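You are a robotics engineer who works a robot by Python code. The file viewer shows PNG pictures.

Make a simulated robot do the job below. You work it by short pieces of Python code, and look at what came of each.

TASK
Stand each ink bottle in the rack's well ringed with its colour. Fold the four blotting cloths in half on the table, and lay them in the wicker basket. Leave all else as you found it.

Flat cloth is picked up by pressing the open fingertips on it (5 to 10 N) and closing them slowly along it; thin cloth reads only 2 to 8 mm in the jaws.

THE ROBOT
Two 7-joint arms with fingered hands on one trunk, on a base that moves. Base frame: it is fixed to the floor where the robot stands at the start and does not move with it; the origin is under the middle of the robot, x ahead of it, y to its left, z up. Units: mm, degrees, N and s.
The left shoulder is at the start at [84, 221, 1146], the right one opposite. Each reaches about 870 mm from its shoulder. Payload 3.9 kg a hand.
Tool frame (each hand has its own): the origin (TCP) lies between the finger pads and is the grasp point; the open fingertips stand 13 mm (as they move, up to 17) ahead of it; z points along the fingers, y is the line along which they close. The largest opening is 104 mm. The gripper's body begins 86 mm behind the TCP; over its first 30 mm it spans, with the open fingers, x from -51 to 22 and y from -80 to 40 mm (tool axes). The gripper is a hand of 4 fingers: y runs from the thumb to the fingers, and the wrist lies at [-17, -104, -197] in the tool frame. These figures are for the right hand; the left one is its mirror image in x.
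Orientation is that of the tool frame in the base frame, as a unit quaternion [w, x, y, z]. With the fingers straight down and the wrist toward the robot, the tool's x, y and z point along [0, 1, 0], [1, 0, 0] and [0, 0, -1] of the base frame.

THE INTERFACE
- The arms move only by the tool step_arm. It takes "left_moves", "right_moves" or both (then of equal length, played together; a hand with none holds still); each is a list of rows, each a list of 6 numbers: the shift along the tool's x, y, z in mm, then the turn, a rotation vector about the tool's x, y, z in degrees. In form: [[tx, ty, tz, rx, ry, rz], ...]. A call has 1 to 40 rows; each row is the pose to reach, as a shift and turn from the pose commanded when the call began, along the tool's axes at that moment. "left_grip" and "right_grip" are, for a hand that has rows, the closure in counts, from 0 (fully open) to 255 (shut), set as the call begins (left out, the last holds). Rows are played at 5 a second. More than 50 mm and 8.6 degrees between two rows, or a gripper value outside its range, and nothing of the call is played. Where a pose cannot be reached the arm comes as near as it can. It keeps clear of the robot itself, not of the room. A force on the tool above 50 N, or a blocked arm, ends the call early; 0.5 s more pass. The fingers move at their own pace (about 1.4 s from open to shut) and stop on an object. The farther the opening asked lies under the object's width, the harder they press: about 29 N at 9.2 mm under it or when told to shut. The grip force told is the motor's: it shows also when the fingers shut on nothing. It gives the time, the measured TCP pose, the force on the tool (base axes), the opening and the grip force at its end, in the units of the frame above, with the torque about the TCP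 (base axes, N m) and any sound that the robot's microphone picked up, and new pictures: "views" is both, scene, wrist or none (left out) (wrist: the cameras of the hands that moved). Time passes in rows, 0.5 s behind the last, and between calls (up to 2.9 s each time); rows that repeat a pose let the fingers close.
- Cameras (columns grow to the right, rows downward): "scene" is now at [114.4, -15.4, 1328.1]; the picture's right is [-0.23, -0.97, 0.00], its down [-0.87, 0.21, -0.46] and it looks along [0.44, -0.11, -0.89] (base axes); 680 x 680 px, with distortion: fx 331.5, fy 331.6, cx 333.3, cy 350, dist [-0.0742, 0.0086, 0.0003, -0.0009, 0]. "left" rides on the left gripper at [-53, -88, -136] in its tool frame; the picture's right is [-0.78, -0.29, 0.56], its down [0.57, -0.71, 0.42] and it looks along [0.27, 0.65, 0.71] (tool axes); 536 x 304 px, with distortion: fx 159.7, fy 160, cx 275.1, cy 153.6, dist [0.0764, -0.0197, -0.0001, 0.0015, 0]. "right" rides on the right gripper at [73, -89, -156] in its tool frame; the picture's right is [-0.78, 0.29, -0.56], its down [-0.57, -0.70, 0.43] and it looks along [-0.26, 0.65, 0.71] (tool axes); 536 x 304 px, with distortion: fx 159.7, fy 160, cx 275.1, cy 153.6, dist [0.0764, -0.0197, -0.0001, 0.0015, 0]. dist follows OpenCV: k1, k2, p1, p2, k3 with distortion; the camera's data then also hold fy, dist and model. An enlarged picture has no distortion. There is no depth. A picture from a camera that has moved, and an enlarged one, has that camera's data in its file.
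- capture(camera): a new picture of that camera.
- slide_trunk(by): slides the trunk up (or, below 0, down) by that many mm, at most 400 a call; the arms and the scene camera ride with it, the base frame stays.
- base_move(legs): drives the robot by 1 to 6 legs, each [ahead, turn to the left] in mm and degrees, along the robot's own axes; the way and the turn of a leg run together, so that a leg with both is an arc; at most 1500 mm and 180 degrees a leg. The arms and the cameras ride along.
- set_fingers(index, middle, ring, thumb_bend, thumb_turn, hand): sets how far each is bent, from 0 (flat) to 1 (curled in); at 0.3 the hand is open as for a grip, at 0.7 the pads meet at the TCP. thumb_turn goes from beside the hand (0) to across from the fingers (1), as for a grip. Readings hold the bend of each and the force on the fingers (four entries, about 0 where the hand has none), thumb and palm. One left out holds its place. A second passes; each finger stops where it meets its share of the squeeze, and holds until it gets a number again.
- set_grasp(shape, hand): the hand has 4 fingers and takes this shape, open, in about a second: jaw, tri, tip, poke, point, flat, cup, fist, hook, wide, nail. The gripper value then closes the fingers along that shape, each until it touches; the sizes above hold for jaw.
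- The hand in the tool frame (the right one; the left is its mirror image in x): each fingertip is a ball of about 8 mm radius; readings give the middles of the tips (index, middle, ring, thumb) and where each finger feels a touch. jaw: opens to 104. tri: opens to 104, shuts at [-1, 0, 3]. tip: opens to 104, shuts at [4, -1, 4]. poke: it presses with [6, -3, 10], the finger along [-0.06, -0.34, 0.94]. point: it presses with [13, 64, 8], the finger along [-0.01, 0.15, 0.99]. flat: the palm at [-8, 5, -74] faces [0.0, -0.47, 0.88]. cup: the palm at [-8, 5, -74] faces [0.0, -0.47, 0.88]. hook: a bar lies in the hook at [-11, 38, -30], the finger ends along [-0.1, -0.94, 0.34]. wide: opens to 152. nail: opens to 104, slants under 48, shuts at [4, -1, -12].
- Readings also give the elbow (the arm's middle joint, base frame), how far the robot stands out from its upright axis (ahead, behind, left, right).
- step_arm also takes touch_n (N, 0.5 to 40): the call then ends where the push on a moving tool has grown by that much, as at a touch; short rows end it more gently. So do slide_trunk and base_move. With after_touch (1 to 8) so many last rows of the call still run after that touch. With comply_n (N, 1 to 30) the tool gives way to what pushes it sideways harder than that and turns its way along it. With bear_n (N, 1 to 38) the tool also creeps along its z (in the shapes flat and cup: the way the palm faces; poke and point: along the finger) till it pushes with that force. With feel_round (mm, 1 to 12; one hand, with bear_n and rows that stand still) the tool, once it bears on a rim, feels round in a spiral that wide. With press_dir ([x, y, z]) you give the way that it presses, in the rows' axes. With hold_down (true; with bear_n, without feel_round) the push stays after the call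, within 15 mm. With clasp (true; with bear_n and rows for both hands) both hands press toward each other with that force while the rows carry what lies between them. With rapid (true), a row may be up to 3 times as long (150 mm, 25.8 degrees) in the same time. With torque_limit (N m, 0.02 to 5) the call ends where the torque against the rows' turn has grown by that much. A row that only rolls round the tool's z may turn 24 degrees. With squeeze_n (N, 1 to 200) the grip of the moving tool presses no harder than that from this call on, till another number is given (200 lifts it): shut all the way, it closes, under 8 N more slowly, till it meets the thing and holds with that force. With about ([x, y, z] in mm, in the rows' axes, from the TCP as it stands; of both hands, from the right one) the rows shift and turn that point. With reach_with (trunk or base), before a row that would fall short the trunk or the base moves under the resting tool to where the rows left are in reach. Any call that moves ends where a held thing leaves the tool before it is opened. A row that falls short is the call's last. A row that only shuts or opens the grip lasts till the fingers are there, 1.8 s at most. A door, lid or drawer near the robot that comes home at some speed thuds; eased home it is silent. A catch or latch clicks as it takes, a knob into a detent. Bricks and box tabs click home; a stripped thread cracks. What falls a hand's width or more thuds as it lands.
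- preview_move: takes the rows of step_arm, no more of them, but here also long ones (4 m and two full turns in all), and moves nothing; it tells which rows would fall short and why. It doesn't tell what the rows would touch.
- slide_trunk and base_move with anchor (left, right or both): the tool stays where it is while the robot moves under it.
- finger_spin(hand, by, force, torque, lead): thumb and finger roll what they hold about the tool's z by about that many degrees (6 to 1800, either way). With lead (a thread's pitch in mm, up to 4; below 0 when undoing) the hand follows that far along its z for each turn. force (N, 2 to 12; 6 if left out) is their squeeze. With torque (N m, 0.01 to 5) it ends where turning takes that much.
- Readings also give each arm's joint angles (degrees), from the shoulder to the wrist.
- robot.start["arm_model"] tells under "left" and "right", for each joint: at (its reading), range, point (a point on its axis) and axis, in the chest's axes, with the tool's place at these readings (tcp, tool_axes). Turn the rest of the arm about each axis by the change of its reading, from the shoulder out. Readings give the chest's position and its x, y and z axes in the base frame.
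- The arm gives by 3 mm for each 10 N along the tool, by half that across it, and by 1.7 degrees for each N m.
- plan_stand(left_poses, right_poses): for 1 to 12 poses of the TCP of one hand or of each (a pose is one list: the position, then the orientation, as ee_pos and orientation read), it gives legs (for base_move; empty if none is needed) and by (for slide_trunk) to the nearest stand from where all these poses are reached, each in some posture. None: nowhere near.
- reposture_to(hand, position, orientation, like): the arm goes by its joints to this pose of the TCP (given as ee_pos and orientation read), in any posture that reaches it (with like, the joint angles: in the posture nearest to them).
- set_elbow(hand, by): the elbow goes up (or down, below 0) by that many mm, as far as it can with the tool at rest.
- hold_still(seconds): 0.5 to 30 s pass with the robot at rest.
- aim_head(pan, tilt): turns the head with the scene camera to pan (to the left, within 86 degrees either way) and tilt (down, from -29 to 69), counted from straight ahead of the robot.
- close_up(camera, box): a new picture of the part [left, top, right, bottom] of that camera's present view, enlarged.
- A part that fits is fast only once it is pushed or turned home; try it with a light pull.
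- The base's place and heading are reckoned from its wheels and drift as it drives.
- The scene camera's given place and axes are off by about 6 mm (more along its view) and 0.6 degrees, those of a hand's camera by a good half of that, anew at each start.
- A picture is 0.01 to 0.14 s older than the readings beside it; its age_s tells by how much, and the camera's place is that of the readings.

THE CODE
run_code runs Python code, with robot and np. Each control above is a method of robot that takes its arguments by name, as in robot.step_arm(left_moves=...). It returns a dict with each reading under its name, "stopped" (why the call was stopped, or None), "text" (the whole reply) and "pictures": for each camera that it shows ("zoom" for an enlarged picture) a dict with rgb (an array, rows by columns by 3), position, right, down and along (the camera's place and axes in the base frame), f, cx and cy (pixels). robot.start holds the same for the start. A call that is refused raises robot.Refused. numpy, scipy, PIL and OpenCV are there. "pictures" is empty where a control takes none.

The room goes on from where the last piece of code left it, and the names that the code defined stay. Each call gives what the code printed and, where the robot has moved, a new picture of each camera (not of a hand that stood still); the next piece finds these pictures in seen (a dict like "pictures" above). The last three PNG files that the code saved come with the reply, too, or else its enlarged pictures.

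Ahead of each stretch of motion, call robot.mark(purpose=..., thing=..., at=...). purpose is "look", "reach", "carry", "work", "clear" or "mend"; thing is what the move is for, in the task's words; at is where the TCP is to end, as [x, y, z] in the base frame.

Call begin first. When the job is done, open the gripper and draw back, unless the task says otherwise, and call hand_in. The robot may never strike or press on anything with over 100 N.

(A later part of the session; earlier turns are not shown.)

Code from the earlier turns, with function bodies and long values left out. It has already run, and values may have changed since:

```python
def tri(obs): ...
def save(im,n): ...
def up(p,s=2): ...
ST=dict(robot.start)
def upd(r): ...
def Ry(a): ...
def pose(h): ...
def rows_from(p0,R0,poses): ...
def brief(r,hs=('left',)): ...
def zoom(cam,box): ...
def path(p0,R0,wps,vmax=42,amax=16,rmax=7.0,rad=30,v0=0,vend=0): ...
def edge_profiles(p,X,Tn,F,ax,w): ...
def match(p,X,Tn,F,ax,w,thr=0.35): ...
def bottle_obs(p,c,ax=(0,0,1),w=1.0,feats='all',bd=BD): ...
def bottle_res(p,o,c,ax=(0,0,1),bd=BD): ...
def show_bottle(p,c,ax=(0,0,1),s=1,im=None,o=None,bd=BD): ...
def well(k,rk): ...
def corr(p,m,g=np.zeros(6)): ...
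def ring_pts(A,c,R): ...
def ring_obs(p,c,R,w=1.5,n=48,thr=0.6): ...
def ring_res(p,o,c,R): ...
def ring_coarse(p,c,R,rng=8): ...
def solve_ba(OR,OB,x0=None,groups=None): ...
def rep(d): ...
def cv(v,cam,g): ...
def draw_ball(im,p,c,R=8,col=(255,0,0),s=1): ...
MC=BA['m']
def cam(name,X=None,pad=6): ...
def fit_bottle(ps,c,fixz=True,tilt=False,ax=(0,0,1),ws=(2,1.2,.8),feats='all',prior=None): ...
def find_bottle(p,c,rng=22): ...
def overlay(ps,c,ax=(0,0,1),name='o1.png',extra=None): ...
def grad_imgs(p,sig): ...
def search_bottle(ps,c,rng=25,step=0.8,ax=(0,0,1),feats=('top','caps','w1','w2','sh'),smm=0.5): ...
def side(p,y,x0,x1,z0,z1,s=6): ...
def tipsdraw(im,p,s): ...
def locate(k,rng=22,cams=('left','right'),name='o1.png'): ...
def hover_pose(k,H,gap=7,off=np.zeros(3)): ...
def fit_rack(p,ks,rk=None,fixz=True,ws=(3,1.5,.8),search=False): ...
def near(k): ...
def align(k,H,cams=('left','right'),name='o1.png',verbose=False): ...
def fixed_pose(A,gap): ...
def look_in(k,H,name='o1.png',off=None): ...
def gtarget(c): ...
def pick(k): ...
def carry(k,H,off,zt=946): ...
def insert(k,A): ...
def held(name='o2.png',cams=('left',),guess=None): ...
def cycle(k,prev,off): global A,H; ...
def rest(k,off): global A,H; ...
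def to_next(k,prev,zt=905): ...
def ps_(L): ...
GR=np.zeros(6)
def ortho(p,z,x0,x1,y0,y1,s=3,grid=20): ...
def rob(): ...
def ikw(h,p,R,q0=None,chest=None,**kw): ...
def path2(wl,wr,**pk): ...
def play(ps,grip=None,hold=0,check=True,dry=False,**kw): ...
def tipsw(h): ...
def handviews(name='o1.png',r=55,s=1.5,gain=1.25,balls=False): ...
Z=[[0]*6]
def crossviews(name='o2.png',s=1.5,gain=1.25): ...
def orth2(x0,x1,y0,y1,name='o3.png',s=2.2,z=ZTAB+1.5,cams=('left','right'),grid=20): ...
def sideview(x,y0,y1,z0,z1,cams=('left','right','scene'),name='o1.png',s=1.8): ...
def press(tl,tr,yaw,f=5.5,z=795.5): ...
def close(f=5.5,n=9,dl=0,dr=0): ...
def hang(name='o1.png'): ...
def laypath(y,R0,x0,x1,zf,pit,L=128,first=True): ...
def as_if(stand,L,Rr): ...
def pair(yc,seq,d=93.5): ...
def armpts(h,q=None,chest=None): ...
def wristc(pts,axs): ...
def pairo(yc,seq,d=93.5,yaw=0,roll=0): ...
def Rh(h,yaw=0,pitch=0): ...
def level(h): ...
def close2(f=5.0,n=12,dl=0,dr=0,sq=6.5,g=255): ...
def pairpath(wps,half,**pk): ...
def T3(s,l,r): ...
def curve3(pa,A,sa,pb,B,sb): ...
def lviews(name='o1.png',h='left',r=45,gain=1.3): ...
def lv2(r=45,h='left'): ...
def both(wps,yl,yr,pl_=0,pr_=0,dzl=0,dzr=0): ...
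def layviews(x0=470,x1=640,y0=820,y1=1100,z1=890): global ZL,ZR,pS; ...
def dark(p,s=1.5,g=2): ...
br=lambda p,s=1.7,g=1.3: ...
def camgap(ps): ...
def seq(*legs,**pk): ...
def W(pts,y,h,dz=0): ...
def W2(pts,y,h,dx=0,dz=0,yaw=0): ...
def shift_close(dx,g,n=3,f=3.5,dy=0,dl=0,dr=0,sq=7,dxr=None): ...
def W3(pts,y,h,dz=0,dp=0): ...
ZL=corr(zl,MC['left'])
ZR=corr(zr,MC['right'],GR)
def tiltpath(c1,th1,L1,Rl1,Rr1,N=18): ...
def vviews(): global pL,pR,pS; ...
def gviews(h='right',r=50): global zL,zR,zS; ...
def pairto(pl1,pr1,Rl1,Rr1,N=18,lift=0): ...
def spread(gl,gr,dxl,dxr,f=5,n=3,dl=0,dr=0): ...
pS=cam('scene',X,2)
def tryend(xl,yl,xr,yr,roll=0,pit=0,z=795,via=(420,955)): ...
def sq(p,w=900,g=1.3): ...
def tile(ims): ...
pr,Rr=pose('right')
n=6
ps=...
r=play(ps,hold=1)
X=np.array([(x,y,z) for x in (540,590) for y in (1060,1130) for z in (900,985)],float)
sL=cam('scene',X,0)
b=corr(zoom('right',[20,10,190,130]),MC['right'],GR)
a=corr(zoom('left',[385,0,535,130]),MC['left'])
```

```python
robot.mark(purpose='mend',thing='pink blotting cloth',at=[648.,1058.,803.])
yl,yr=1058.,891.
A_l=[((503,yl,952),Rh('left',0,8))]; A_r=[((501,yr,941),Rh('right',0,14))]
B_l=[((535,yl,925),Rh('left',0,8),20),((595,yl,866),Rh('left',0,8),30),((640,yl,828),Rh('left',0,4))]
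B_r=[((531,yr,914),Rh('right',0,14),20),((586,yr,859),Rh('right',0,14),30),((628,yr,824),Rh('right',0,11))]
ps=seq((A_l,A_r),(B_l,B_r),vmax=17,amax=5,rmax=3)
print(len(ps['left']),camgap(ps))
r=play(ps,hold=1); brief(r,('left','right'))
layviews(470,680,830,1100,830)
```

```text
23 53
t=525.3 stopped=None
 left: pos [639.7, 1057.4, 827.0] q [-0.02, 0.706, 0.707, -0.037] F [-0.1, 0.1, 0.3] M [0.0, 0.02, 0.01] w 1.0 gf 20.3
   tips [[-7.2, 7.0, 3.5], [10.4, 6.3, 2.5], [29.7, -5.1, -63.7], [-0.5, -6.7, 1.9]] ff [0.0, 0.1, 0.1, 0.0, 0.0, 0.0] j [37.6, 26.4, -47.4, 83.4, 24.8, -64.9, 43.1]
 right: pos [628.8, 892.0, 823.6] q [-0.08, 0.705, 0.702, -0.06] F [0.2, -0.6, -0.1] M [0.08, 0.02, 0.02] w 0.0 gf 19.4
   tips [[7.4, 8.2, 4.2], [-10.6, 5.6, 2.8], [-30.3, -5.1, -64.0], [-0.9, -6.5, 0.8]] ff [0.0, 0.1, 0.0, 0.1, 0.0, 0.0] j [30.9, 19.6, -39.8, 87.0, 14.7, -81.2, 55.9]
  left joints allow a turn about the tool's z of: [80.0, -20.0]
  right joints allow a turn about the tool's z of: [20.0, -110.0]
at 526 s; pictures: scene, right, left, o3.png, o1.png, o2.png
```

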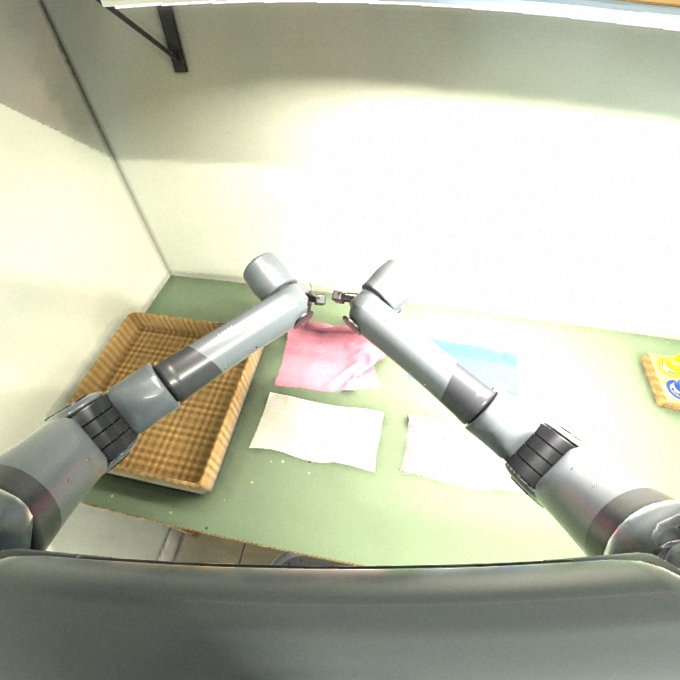

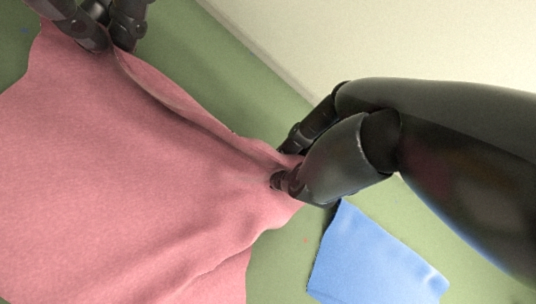

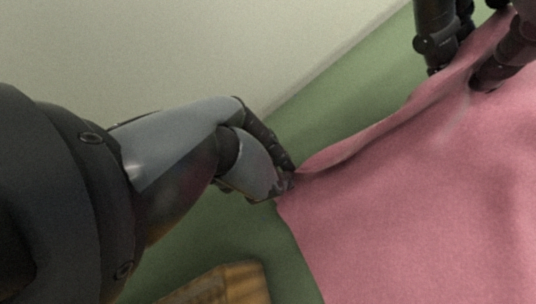

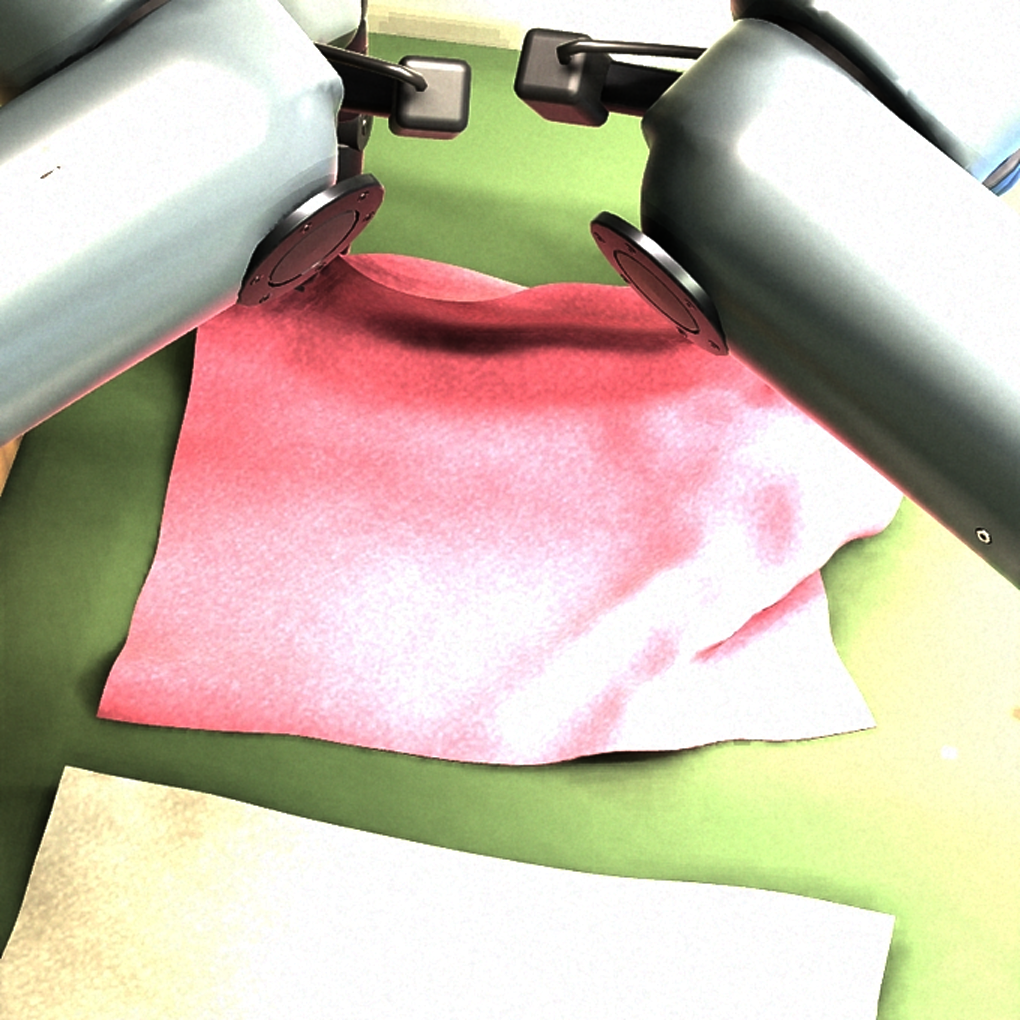

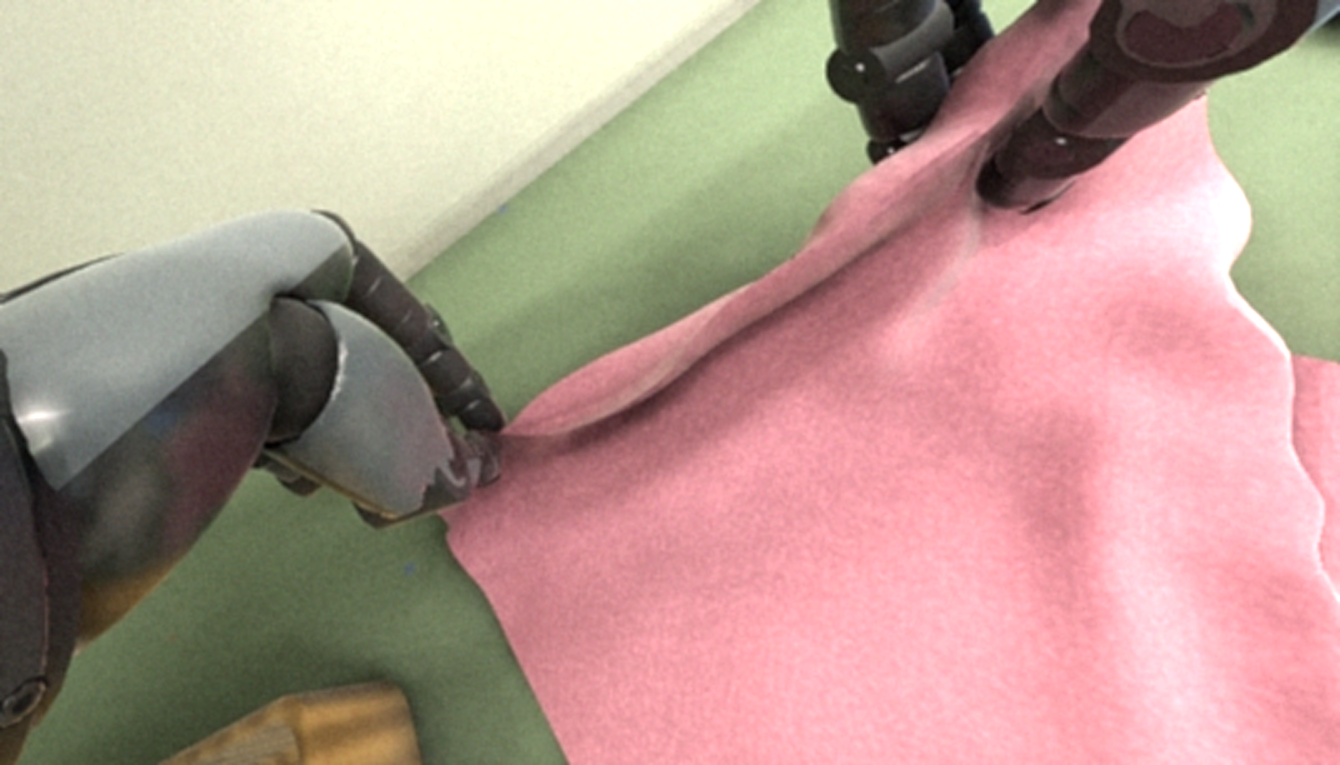

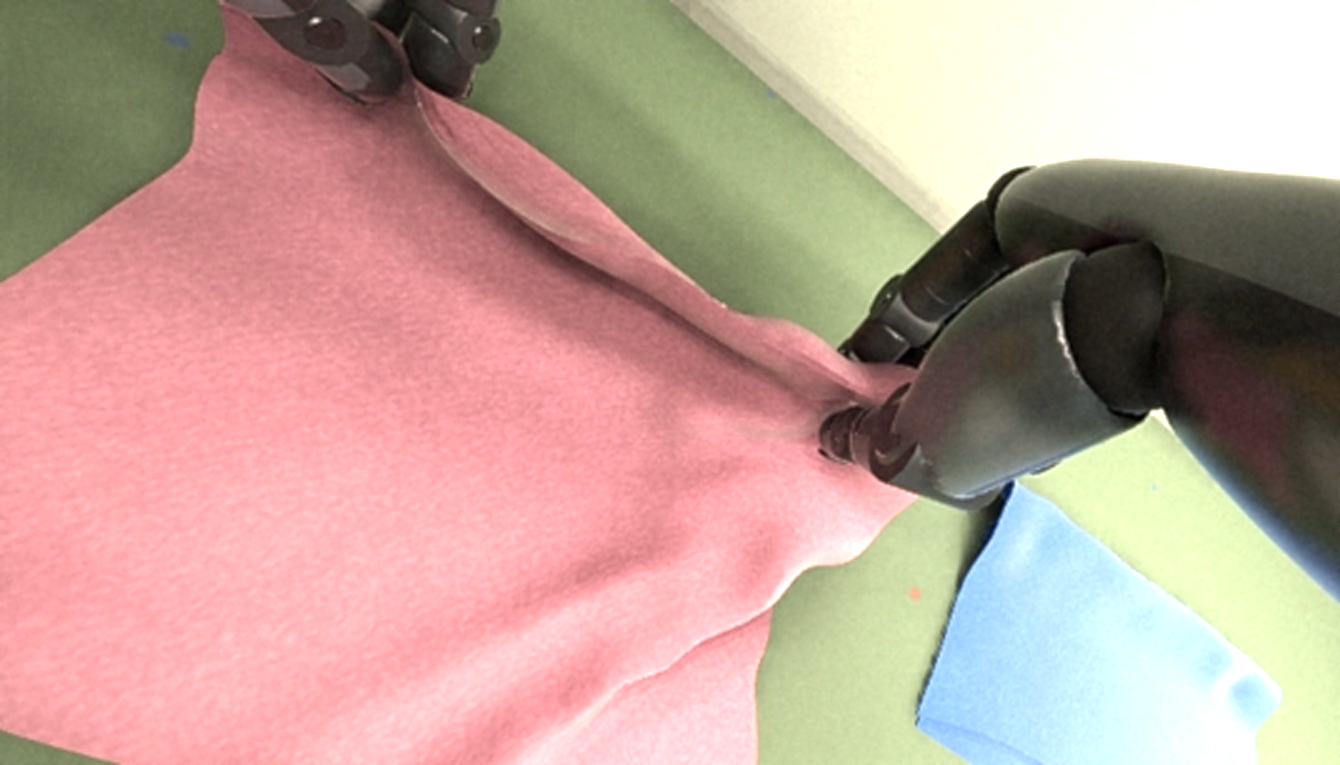

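```python
robot.mark(purpose='mend',thing='pink blotting cloth',at=[660.,1058.,800.])
wl=[((668,yl,820),Rh('left',0,-4),6),((662,yl,799),Rh('left',0,-5))]
wr=[((661,yr,822),Rh('right',0,2),6),((657,yr-1,800),Rh('right',0,0))]
ps=path2(wl,wr,vmax=12,amax=5,rmax=3); print(camgap(ps))
r=play(ps)
pl,Rl=pose('left'); pr,Rr=pose('right')
robot.mark(purpose='mend',thing='pink blotting cloth',at=[625.,1052.,850.])
wl=[(pl+[4,0,12],Rl,6),(pl+[2,0,45],Rl,15),((622,1052,852),Rh('left',0,0))]
wr=[(pr+[4,0,12],Rr,6),(pr+[2,-3,50],Rr,15),((626,874,855),Rh('right',0,2))]
ps=path2(wl,wr,vmax=16,amax=5,rmax=3)
ps={h:[pose(h)]*1+v for h,v in ps.items()}
r=play(ps,grip=128); brief(r,('left','right'))
layviews(480,720,830,1100,830)
orth2(460,740,800,1120,'o4.png',s=2.0,cams=('left','scene','right'))
```

```text
54
t=530.9 stopped=None
 left: pos [621.6, 1052.2, 851.9] q [0.008, 0.708, 0.707, -0.009] F [0.2, 0.2, 0.2] M [-0.01, 0.04, 0.0] w 50.1 gf 0.2
   tips [[-9.8, 34.3, 3.8], [11.2, 33.9, 3.8], [29.8, -6.9, -53.9], [-0.6, -34.8, 3.2]] ff [0.1, 0.1, 0.0, 0.0, 0.1, 0.0] j [33.4, 29.5, -46.7, 93.6, 19.5, -66.3, 46.5]
 right: pos [625.5, 874.0, 854.7] q [-0.022, 0.706, 0.708, -0.004] F [0.4, -0.4, 0.0] M [0.05, 0.04, 0.03] w 52.4 gf 0.1
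   tips [[10.0, 34.3, 4.1], [-10.6, 33.9, 4.2], [-29.8, -6.9, -53.7], [-0.5, -35.2, 3.4]] ff [0.1, 0.1, 0.0, 0.0, 0.0, 0.0] j [25.9, 24.2, -40.1, 98.0, 6.9, -79.9, 58.2]
  left joints allow a turn about the tool's z of: [110.0, -30.0]
  right joints allow a turn about the tool's z of: [30.0, -150.0]
at 531 s; pictures: scene, right, left, o1.png, o2.png, o4.png
```

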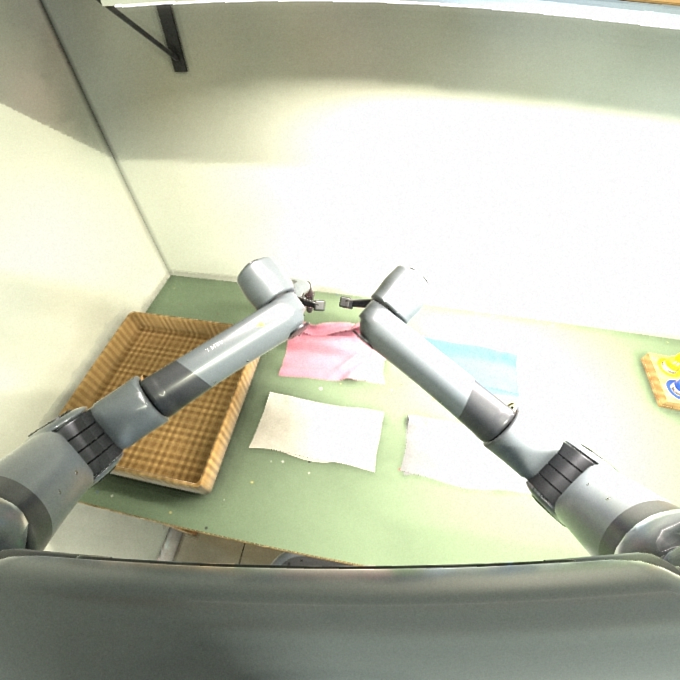

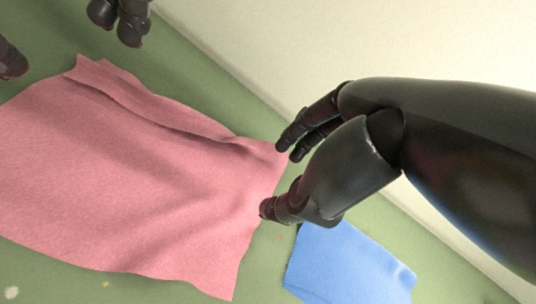

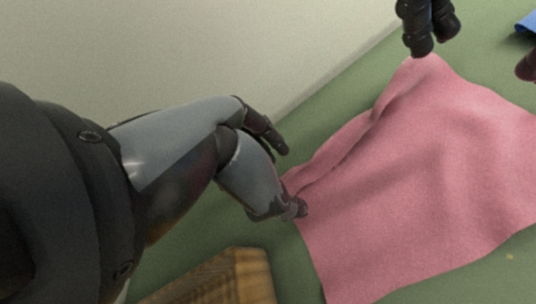

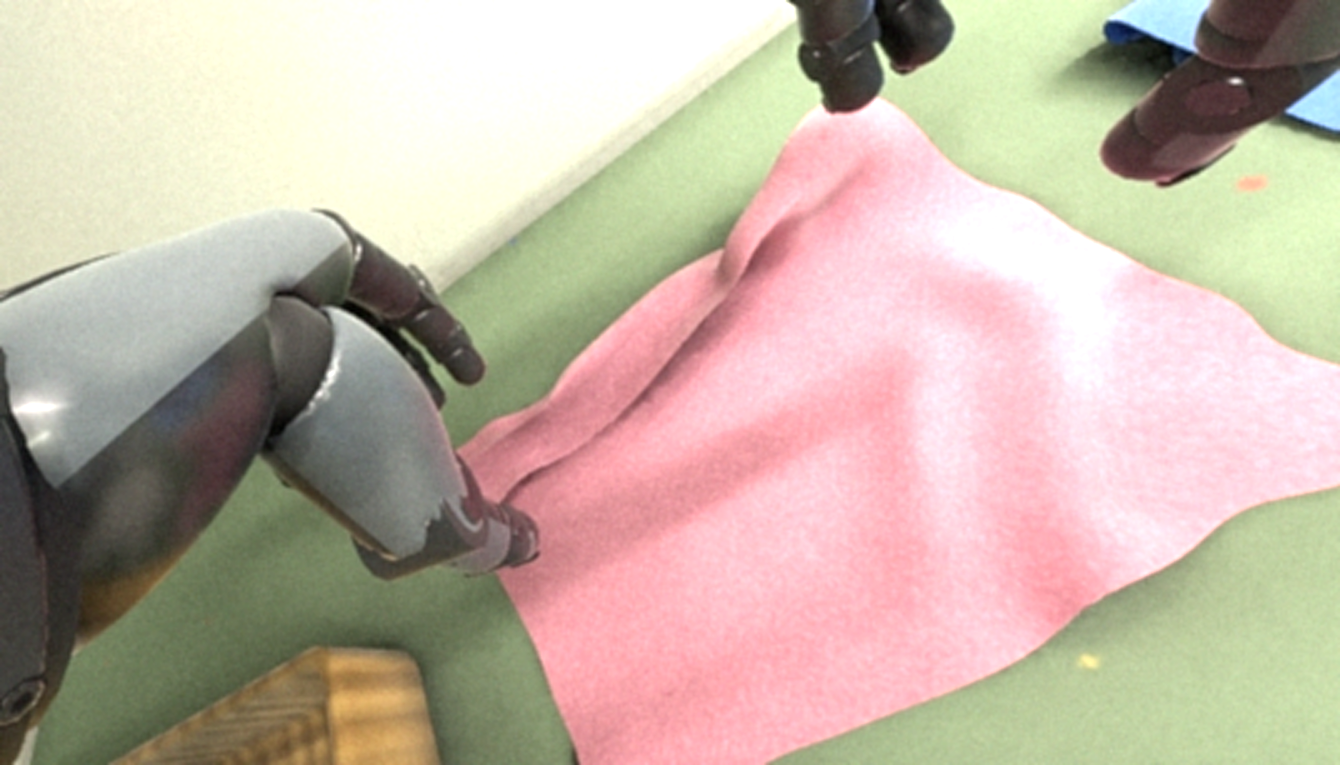

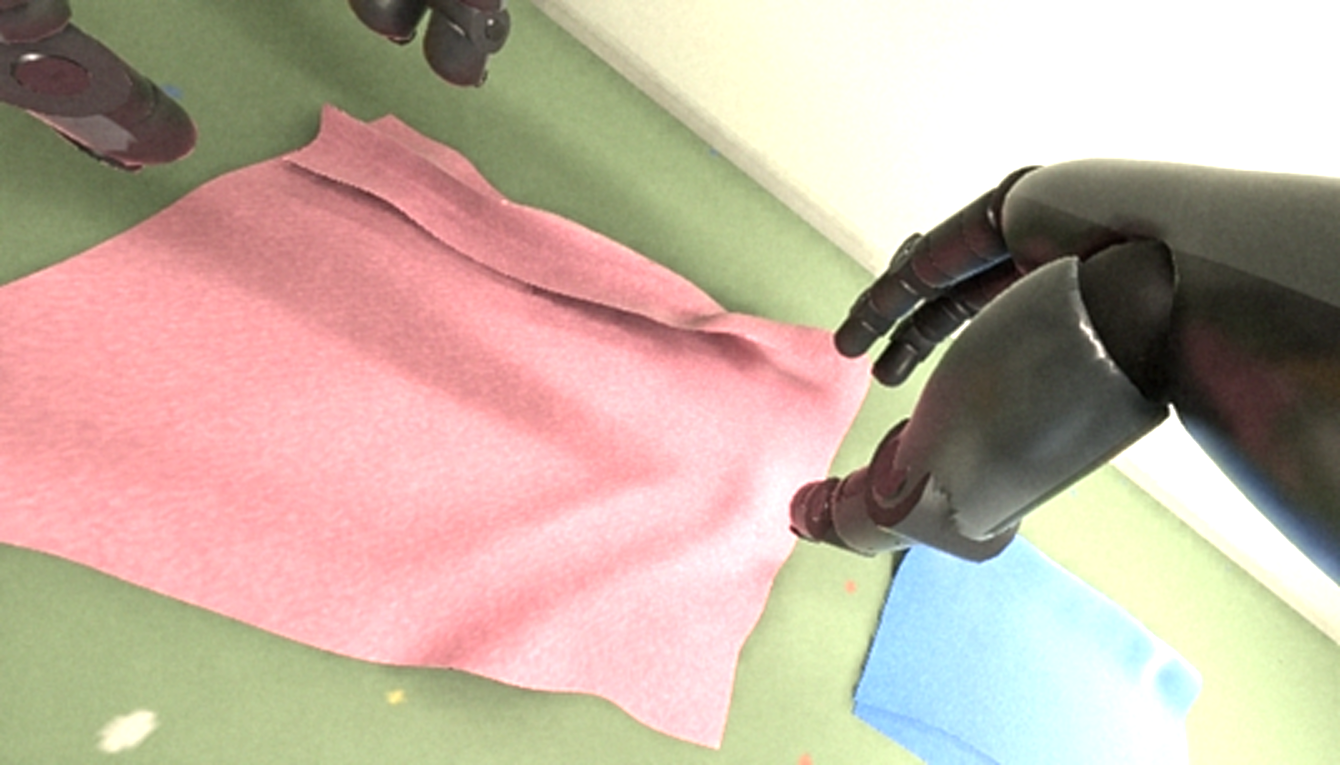

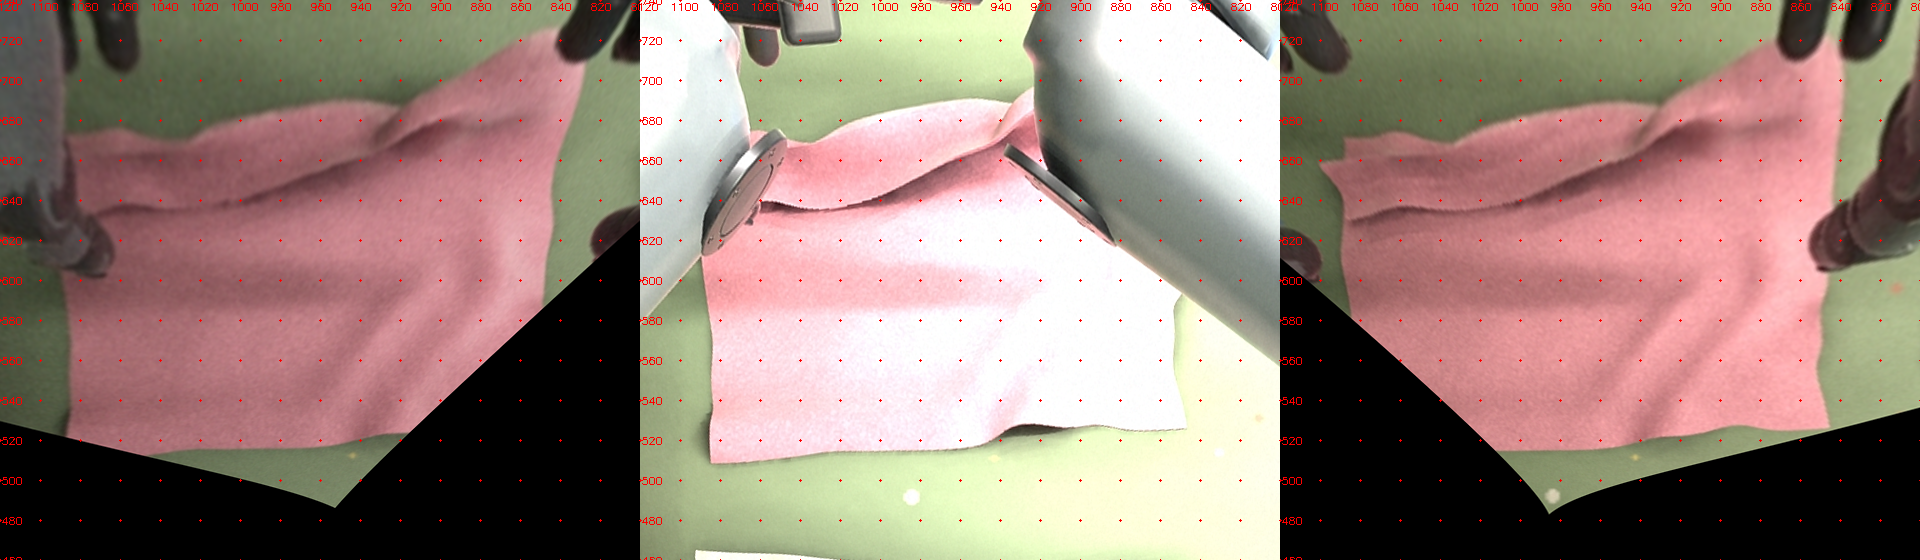

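```python
robot.mark(purpose='mend',thing='pink blotting cloth',at=[638.,1058.,792.])
RL=Rh('left',0,0.6)
r=play({'left':path(*pose('left'),[((636,1059,815),RL,10),((636,1059,795.5),RL)],vmax=18,amax=8)},grip=145)
r=upd(robot.step_arm(left_moves=Z*5,bear_n=3)); print(level('left'),ST['left_ft_force'],ST['left_ee_pos'],tipsw('left').round())
b=corr(zoom('right',[20,10,200,130]),MC['right'],GR); d=corr(zoom('left',[250,110,400,250]),MC['left'])
save(tile([sq(b),sq(d,700)]),'o2.png')
```

```text
26.4 [0.4, 0.5, 3.6] [636.3, 1059.3, 791.8] [[ 666. 1049.  787.]
 [ 667. 1070.  789.]
 [ 605. 1059.  790.]]
at 534 s; pictures: scene, left, o2.png
```

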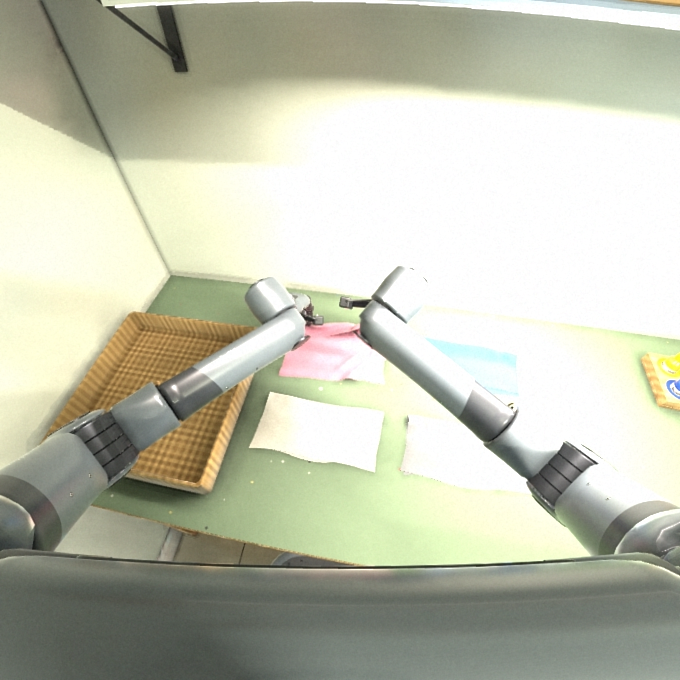

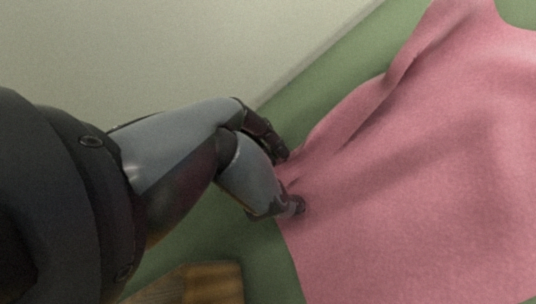

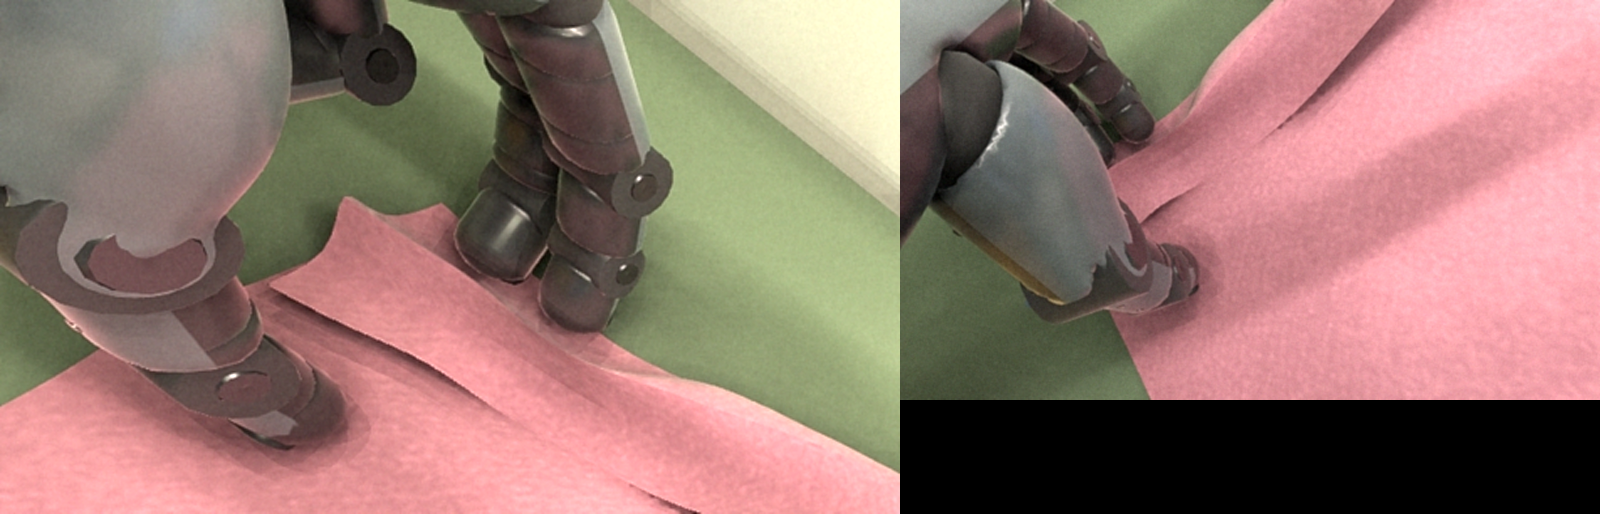

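```python
pl,Rl=pose('left')
r=upd(robot.step_arm(left_moves=rows_from(pl,Rl,[(pl,Ry(-0.8)@Rl)]*2),bear_n=2.5)); print(level('left'),ST['left_ft_force'])
for dx,g,dp in ((13,80,0),(13,10,-0.5)):
    pl,Rl=pose('left')
    r=upd(robot.step_arm(left_moves=rows_from(pl,Rl,[(pl+[dx*0.7,0,0],Ry(dp)@Rl),(pl+[dx,0,0],Ry(dp)@Rl),(pl+[dx,0,0],Ry(dp)@Rl)]),bear_n=2.4,left_grip=g)); print(level('left'),ST['left_ft_force'],ST['left_ee_pos'],tipsw('left')[:,0].round())
b=corr(zoom('right',[20,10,230,150]),MC['right'],GR); d=corr(zoom('left',[250,90,420,280]),MC['left'])
save(tile([sq(b),sq(d,600)]),'o2.png'); orth2(480,780,800,1120,'o1.png',s=2.4)
```

```text
9.3 [0.4, 0.6, 2.7]
18.2 [-0.3, -0.2, 1.3] [649.4, 1059.6, 791.3] [693. 702. 605.]
23.6 [-0.3, 0.1, 0.5] [662.3, 1059.0, 791.0] [719. 721. 603.]
at 537 s; pictures: scene, left, o2.png, o1.png
```

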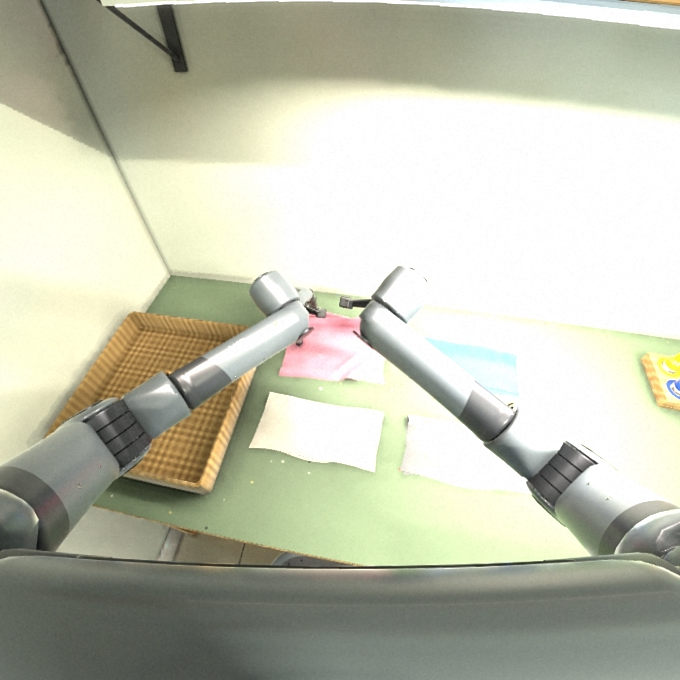

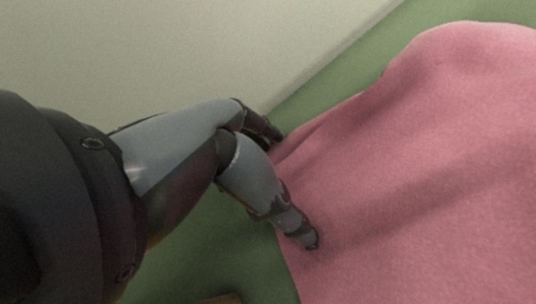

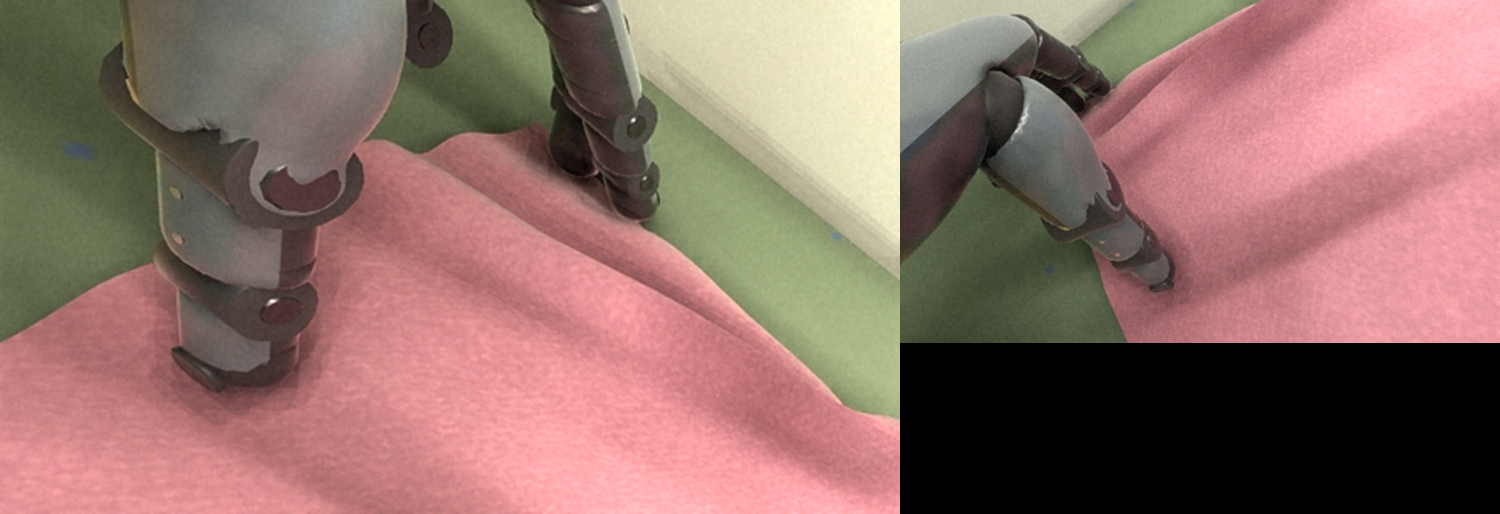

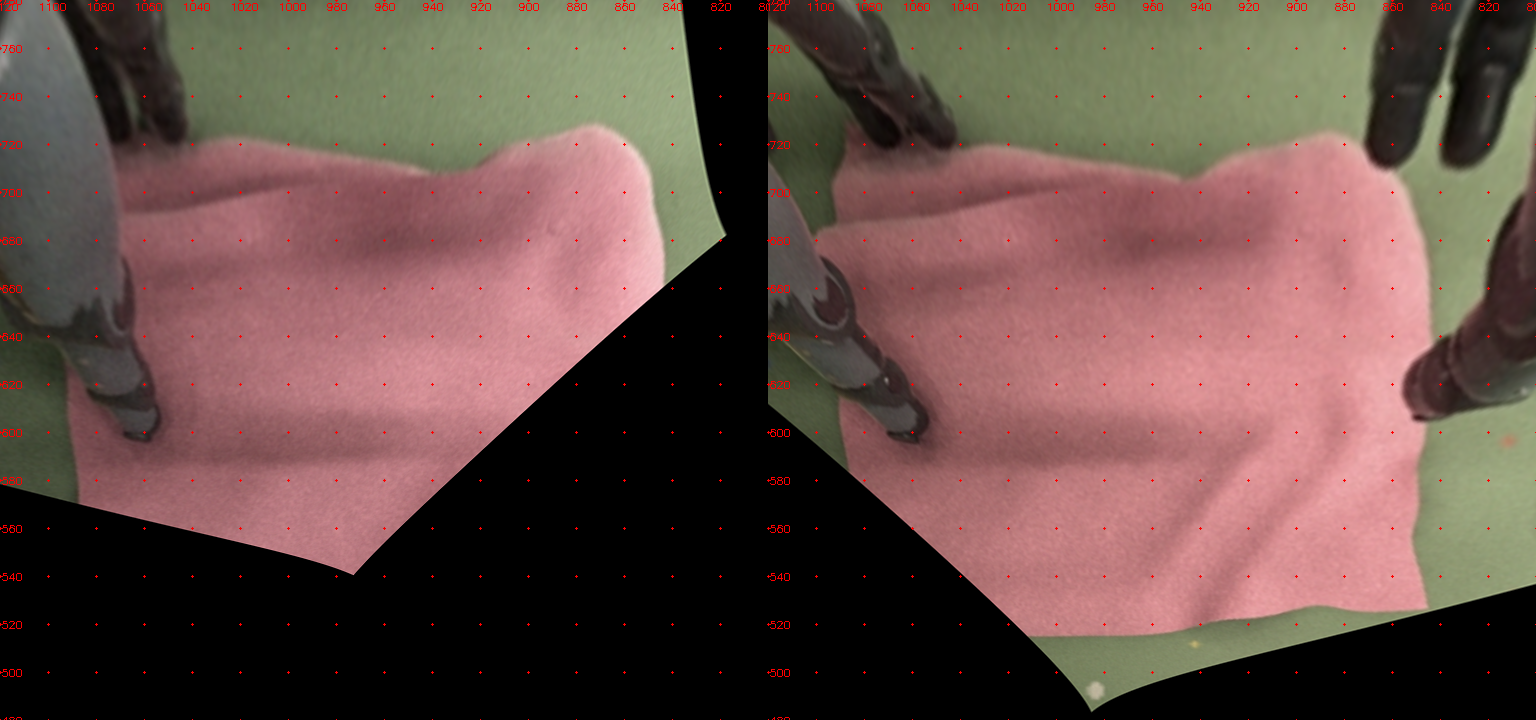

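```python
robot.mark(purpose='mend',thing='pink blotting cloth',at=[632.,1056.,792.])
pl,Rl=pose('left')
play({'left':path(pl,Rl,[(pl+[0,0,22],Rl)],vmax=16,amax=10)})
RL=Rh('left',4,0.0); RR=Rh('right',4,0.0)
wl=[((634,1056,816),RL,8),((632,1056,795.5),RL)]
wr=[((648,876,825),RR,15),((648,876,795.5),RR)]
ps=path2(wl,wr,vmax=14,amax=7); print(camgap(ps))
play(ps,grip=126)
r=upd(robot.step_arm(left_moves=Z*5,right_moves=Z*5,bear_n=5.5)); brief(r,('left','right')); print(level('left'),level('right'))
crossviews('o2.png',gain=1.15); orth2(480,780,800,1120,'o1.png',s=2.4)
```

```text
65
t=540.7 stopped=None
 left: pos [632.0, 1055.7, 790.9] q [0.008, 0.681, 0.733, -0.008] F [0.2, 0.1, 5.2] M [0.08, -0.08, 0.01] w 51.9 gf 0.0
   tips [[-9.8, 34.0, 4.4], [9.9, 32.8, 2.8], [29.0, -7.2, -53.9], [-0.1, -35.2, 2.5]] ff [0.0, 0.0, 0.0, 0.0, 0.0, 0.0] j [31.9, 23.9, -48.1, 81.8, 13.0, -59.3, 50.1]
 right: pos [647.9, 876.4, 792.6] q [-0.011, 0.682, 0.731, 0.008] F [1.1, -1.2, 4.9] M [0.04, -0.14, 0.04] w 52.8 gf 0.0
   tips [[10.0, 34.3, 4.1], [-10.6, 33.9, 4.2], [-29.8, -6.9, -53.7], [-0.5, -35.2, 3.4]] ff [0.0, 0.0, 0.0, 0.1, 0.0, 0.0] j [26.0, 22.6, -42.8, 85.7, 5.0, -65.8, 56.8]
  left_mean force: [0.31, 0.04, 2.03]
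  right_mean force: [0.72, -0.92, 3.11]
  left joints allow a turn about the tool's z of: [90.0, -30.0]
  right joints allow a turn about the tool's z of: [30.0, -110.0]
14.9 25.9
at 541 s; pictures: scene, right, left, o2.png, o1.png
```

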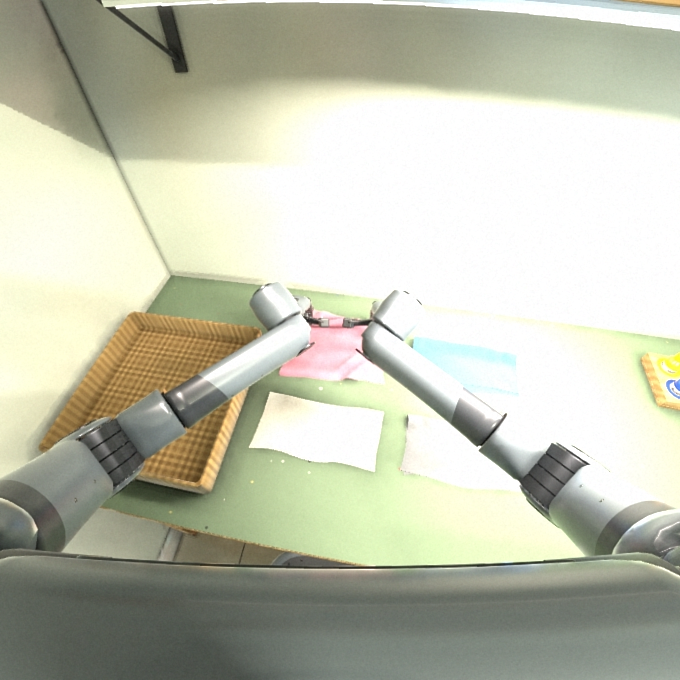

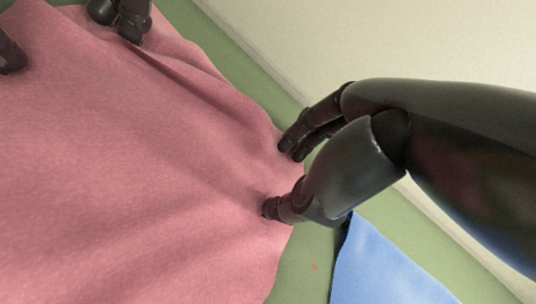

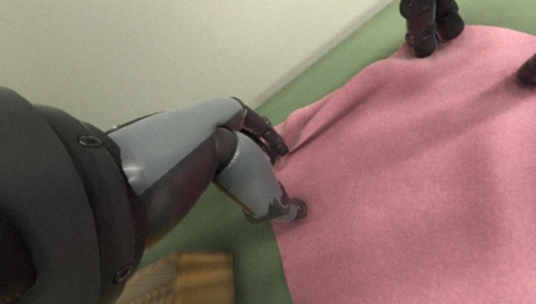

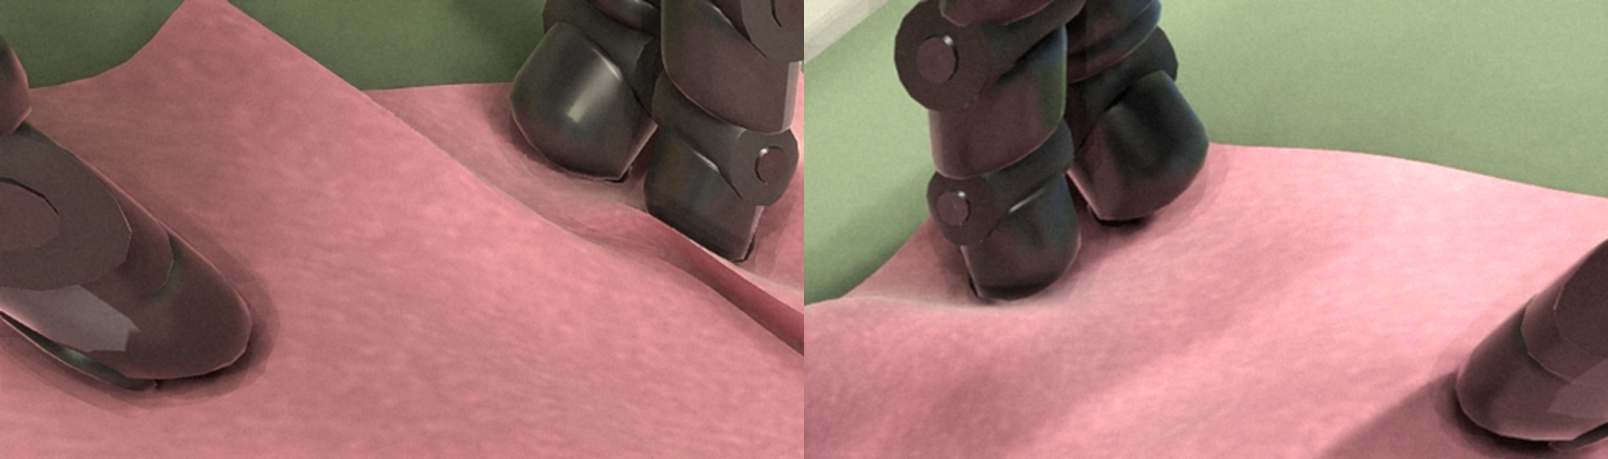

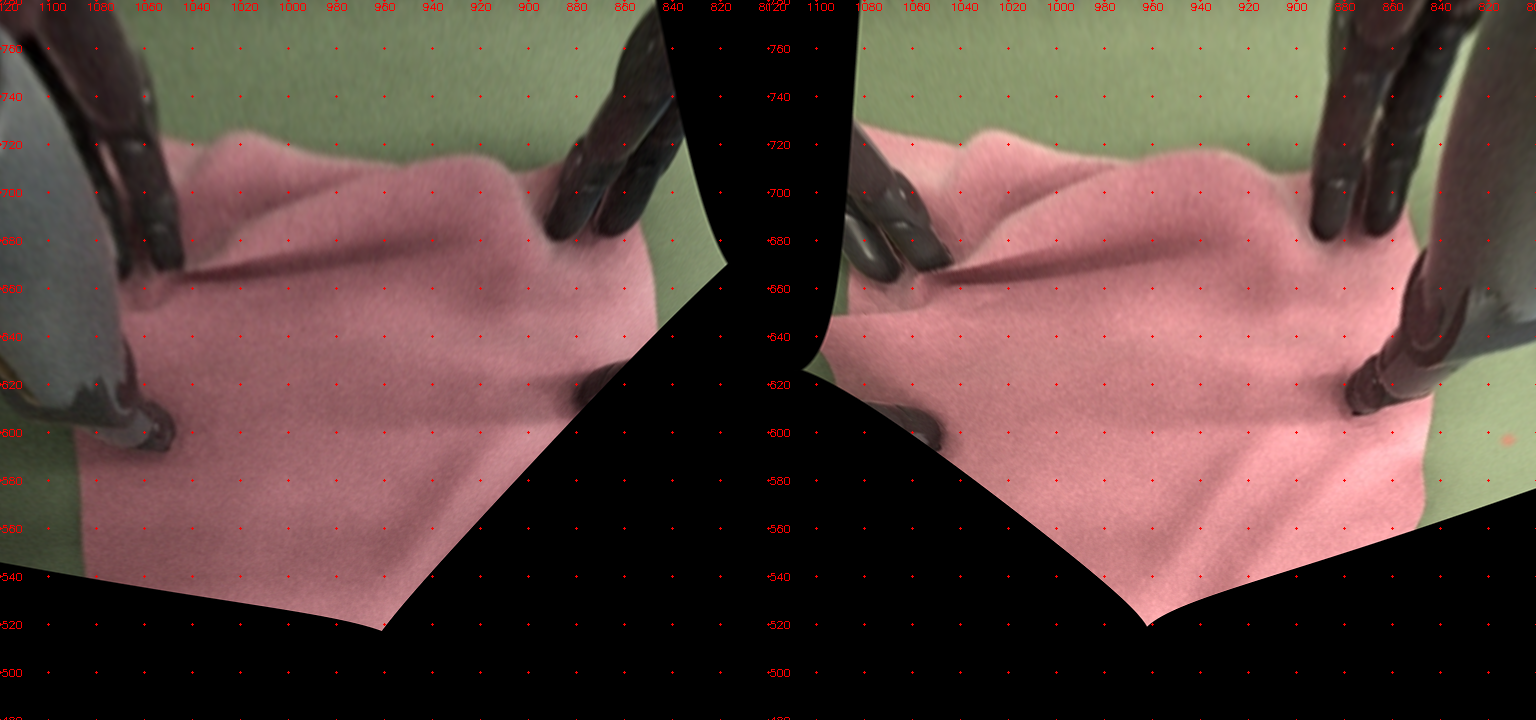

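```python
pl,Rl=pose('left'); pr,Rr=pose('right')
r=upd(robot.step_arm(left_moves=rows_from(pl,Rl,[(pl,Ry(-0.5)@Rl)]*2),right_moves=rows_from(pr,Rr,[(pr,Ry(-0.8)@Rr)]*2),bear_n=6))
print(level('left'),level('right'),ST['left_ft_force'],ST['right_ft_force'])
r=upd(robot.step_arm(left_moves=Z*5,right_moves=Z*5,bear_n=6,left_grip=175,right_grip=175,squeeze_n=5)); 
brief(r,('left','right')); print(level('left'),level('right'))
crossviews('o2.png',gain=1.15); orth2(480,780,800,1120,'o1.png',s=2.4)
```

```text
6.9 -0.6 [-0.6, 0.6, 5.4] [0.3, -1.8, 5.8]
t=543.0 stopped=None
 left: pos [631.3, 1055.6, 791.4] q [0.008, 0.681, 0.733, -0.008] F [-1.3, -0.4, 5.4] M [0.04, 0.16, 0.01] w 35.0 gf 4.9
   tips [[-9.1, 22.5, 3.5], [11.0, 24.0, 4.3], [30.2, -7.1, -54.7], [-0.4, -29.7, 3.1]] ff [0.0, 0.0, 0.1, 0.0, 1.3, 0.0] j [31.9, 23.9, -48.1, 81.9, 13.0, -59.4, 50.0]
 right: pos [647.7, 876.9, 791.6] q [-0.008, 0.681, 0.732, 0.011] F [0.7, -0.7, 4.0] M [0.09, 0.03, 0.07] w 32.4 gf 2.9
   tips [[9.3, 21.7, 3.1], [-11.3, 21.4, 2.2], [-29.7, -7.4, -61.2], [1.3, -21.0, 2.1]] ff [0.0, 0.1, 0.0, 0.0, 0.0, 0.0] j [25.7, 22.6, -43.0, 85.7, 4.3, -65.2, 57.1]
  left_mean force: [-0.8, -0.15, 6.23]
  left_touch: [None, None, None, [-3.7, -34.2, 13.3]]
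  right_mean force: [0.7, -0.64, 4.88]
  left joints allow a turn about the tool's z of: [90.0, -30.0]
  right joints allow a turn about the tool's z of: [30.0, -120.0]
-26.7 -9.6
at 544 s; pictures: scene, right, left, o2.png, o1.png
```

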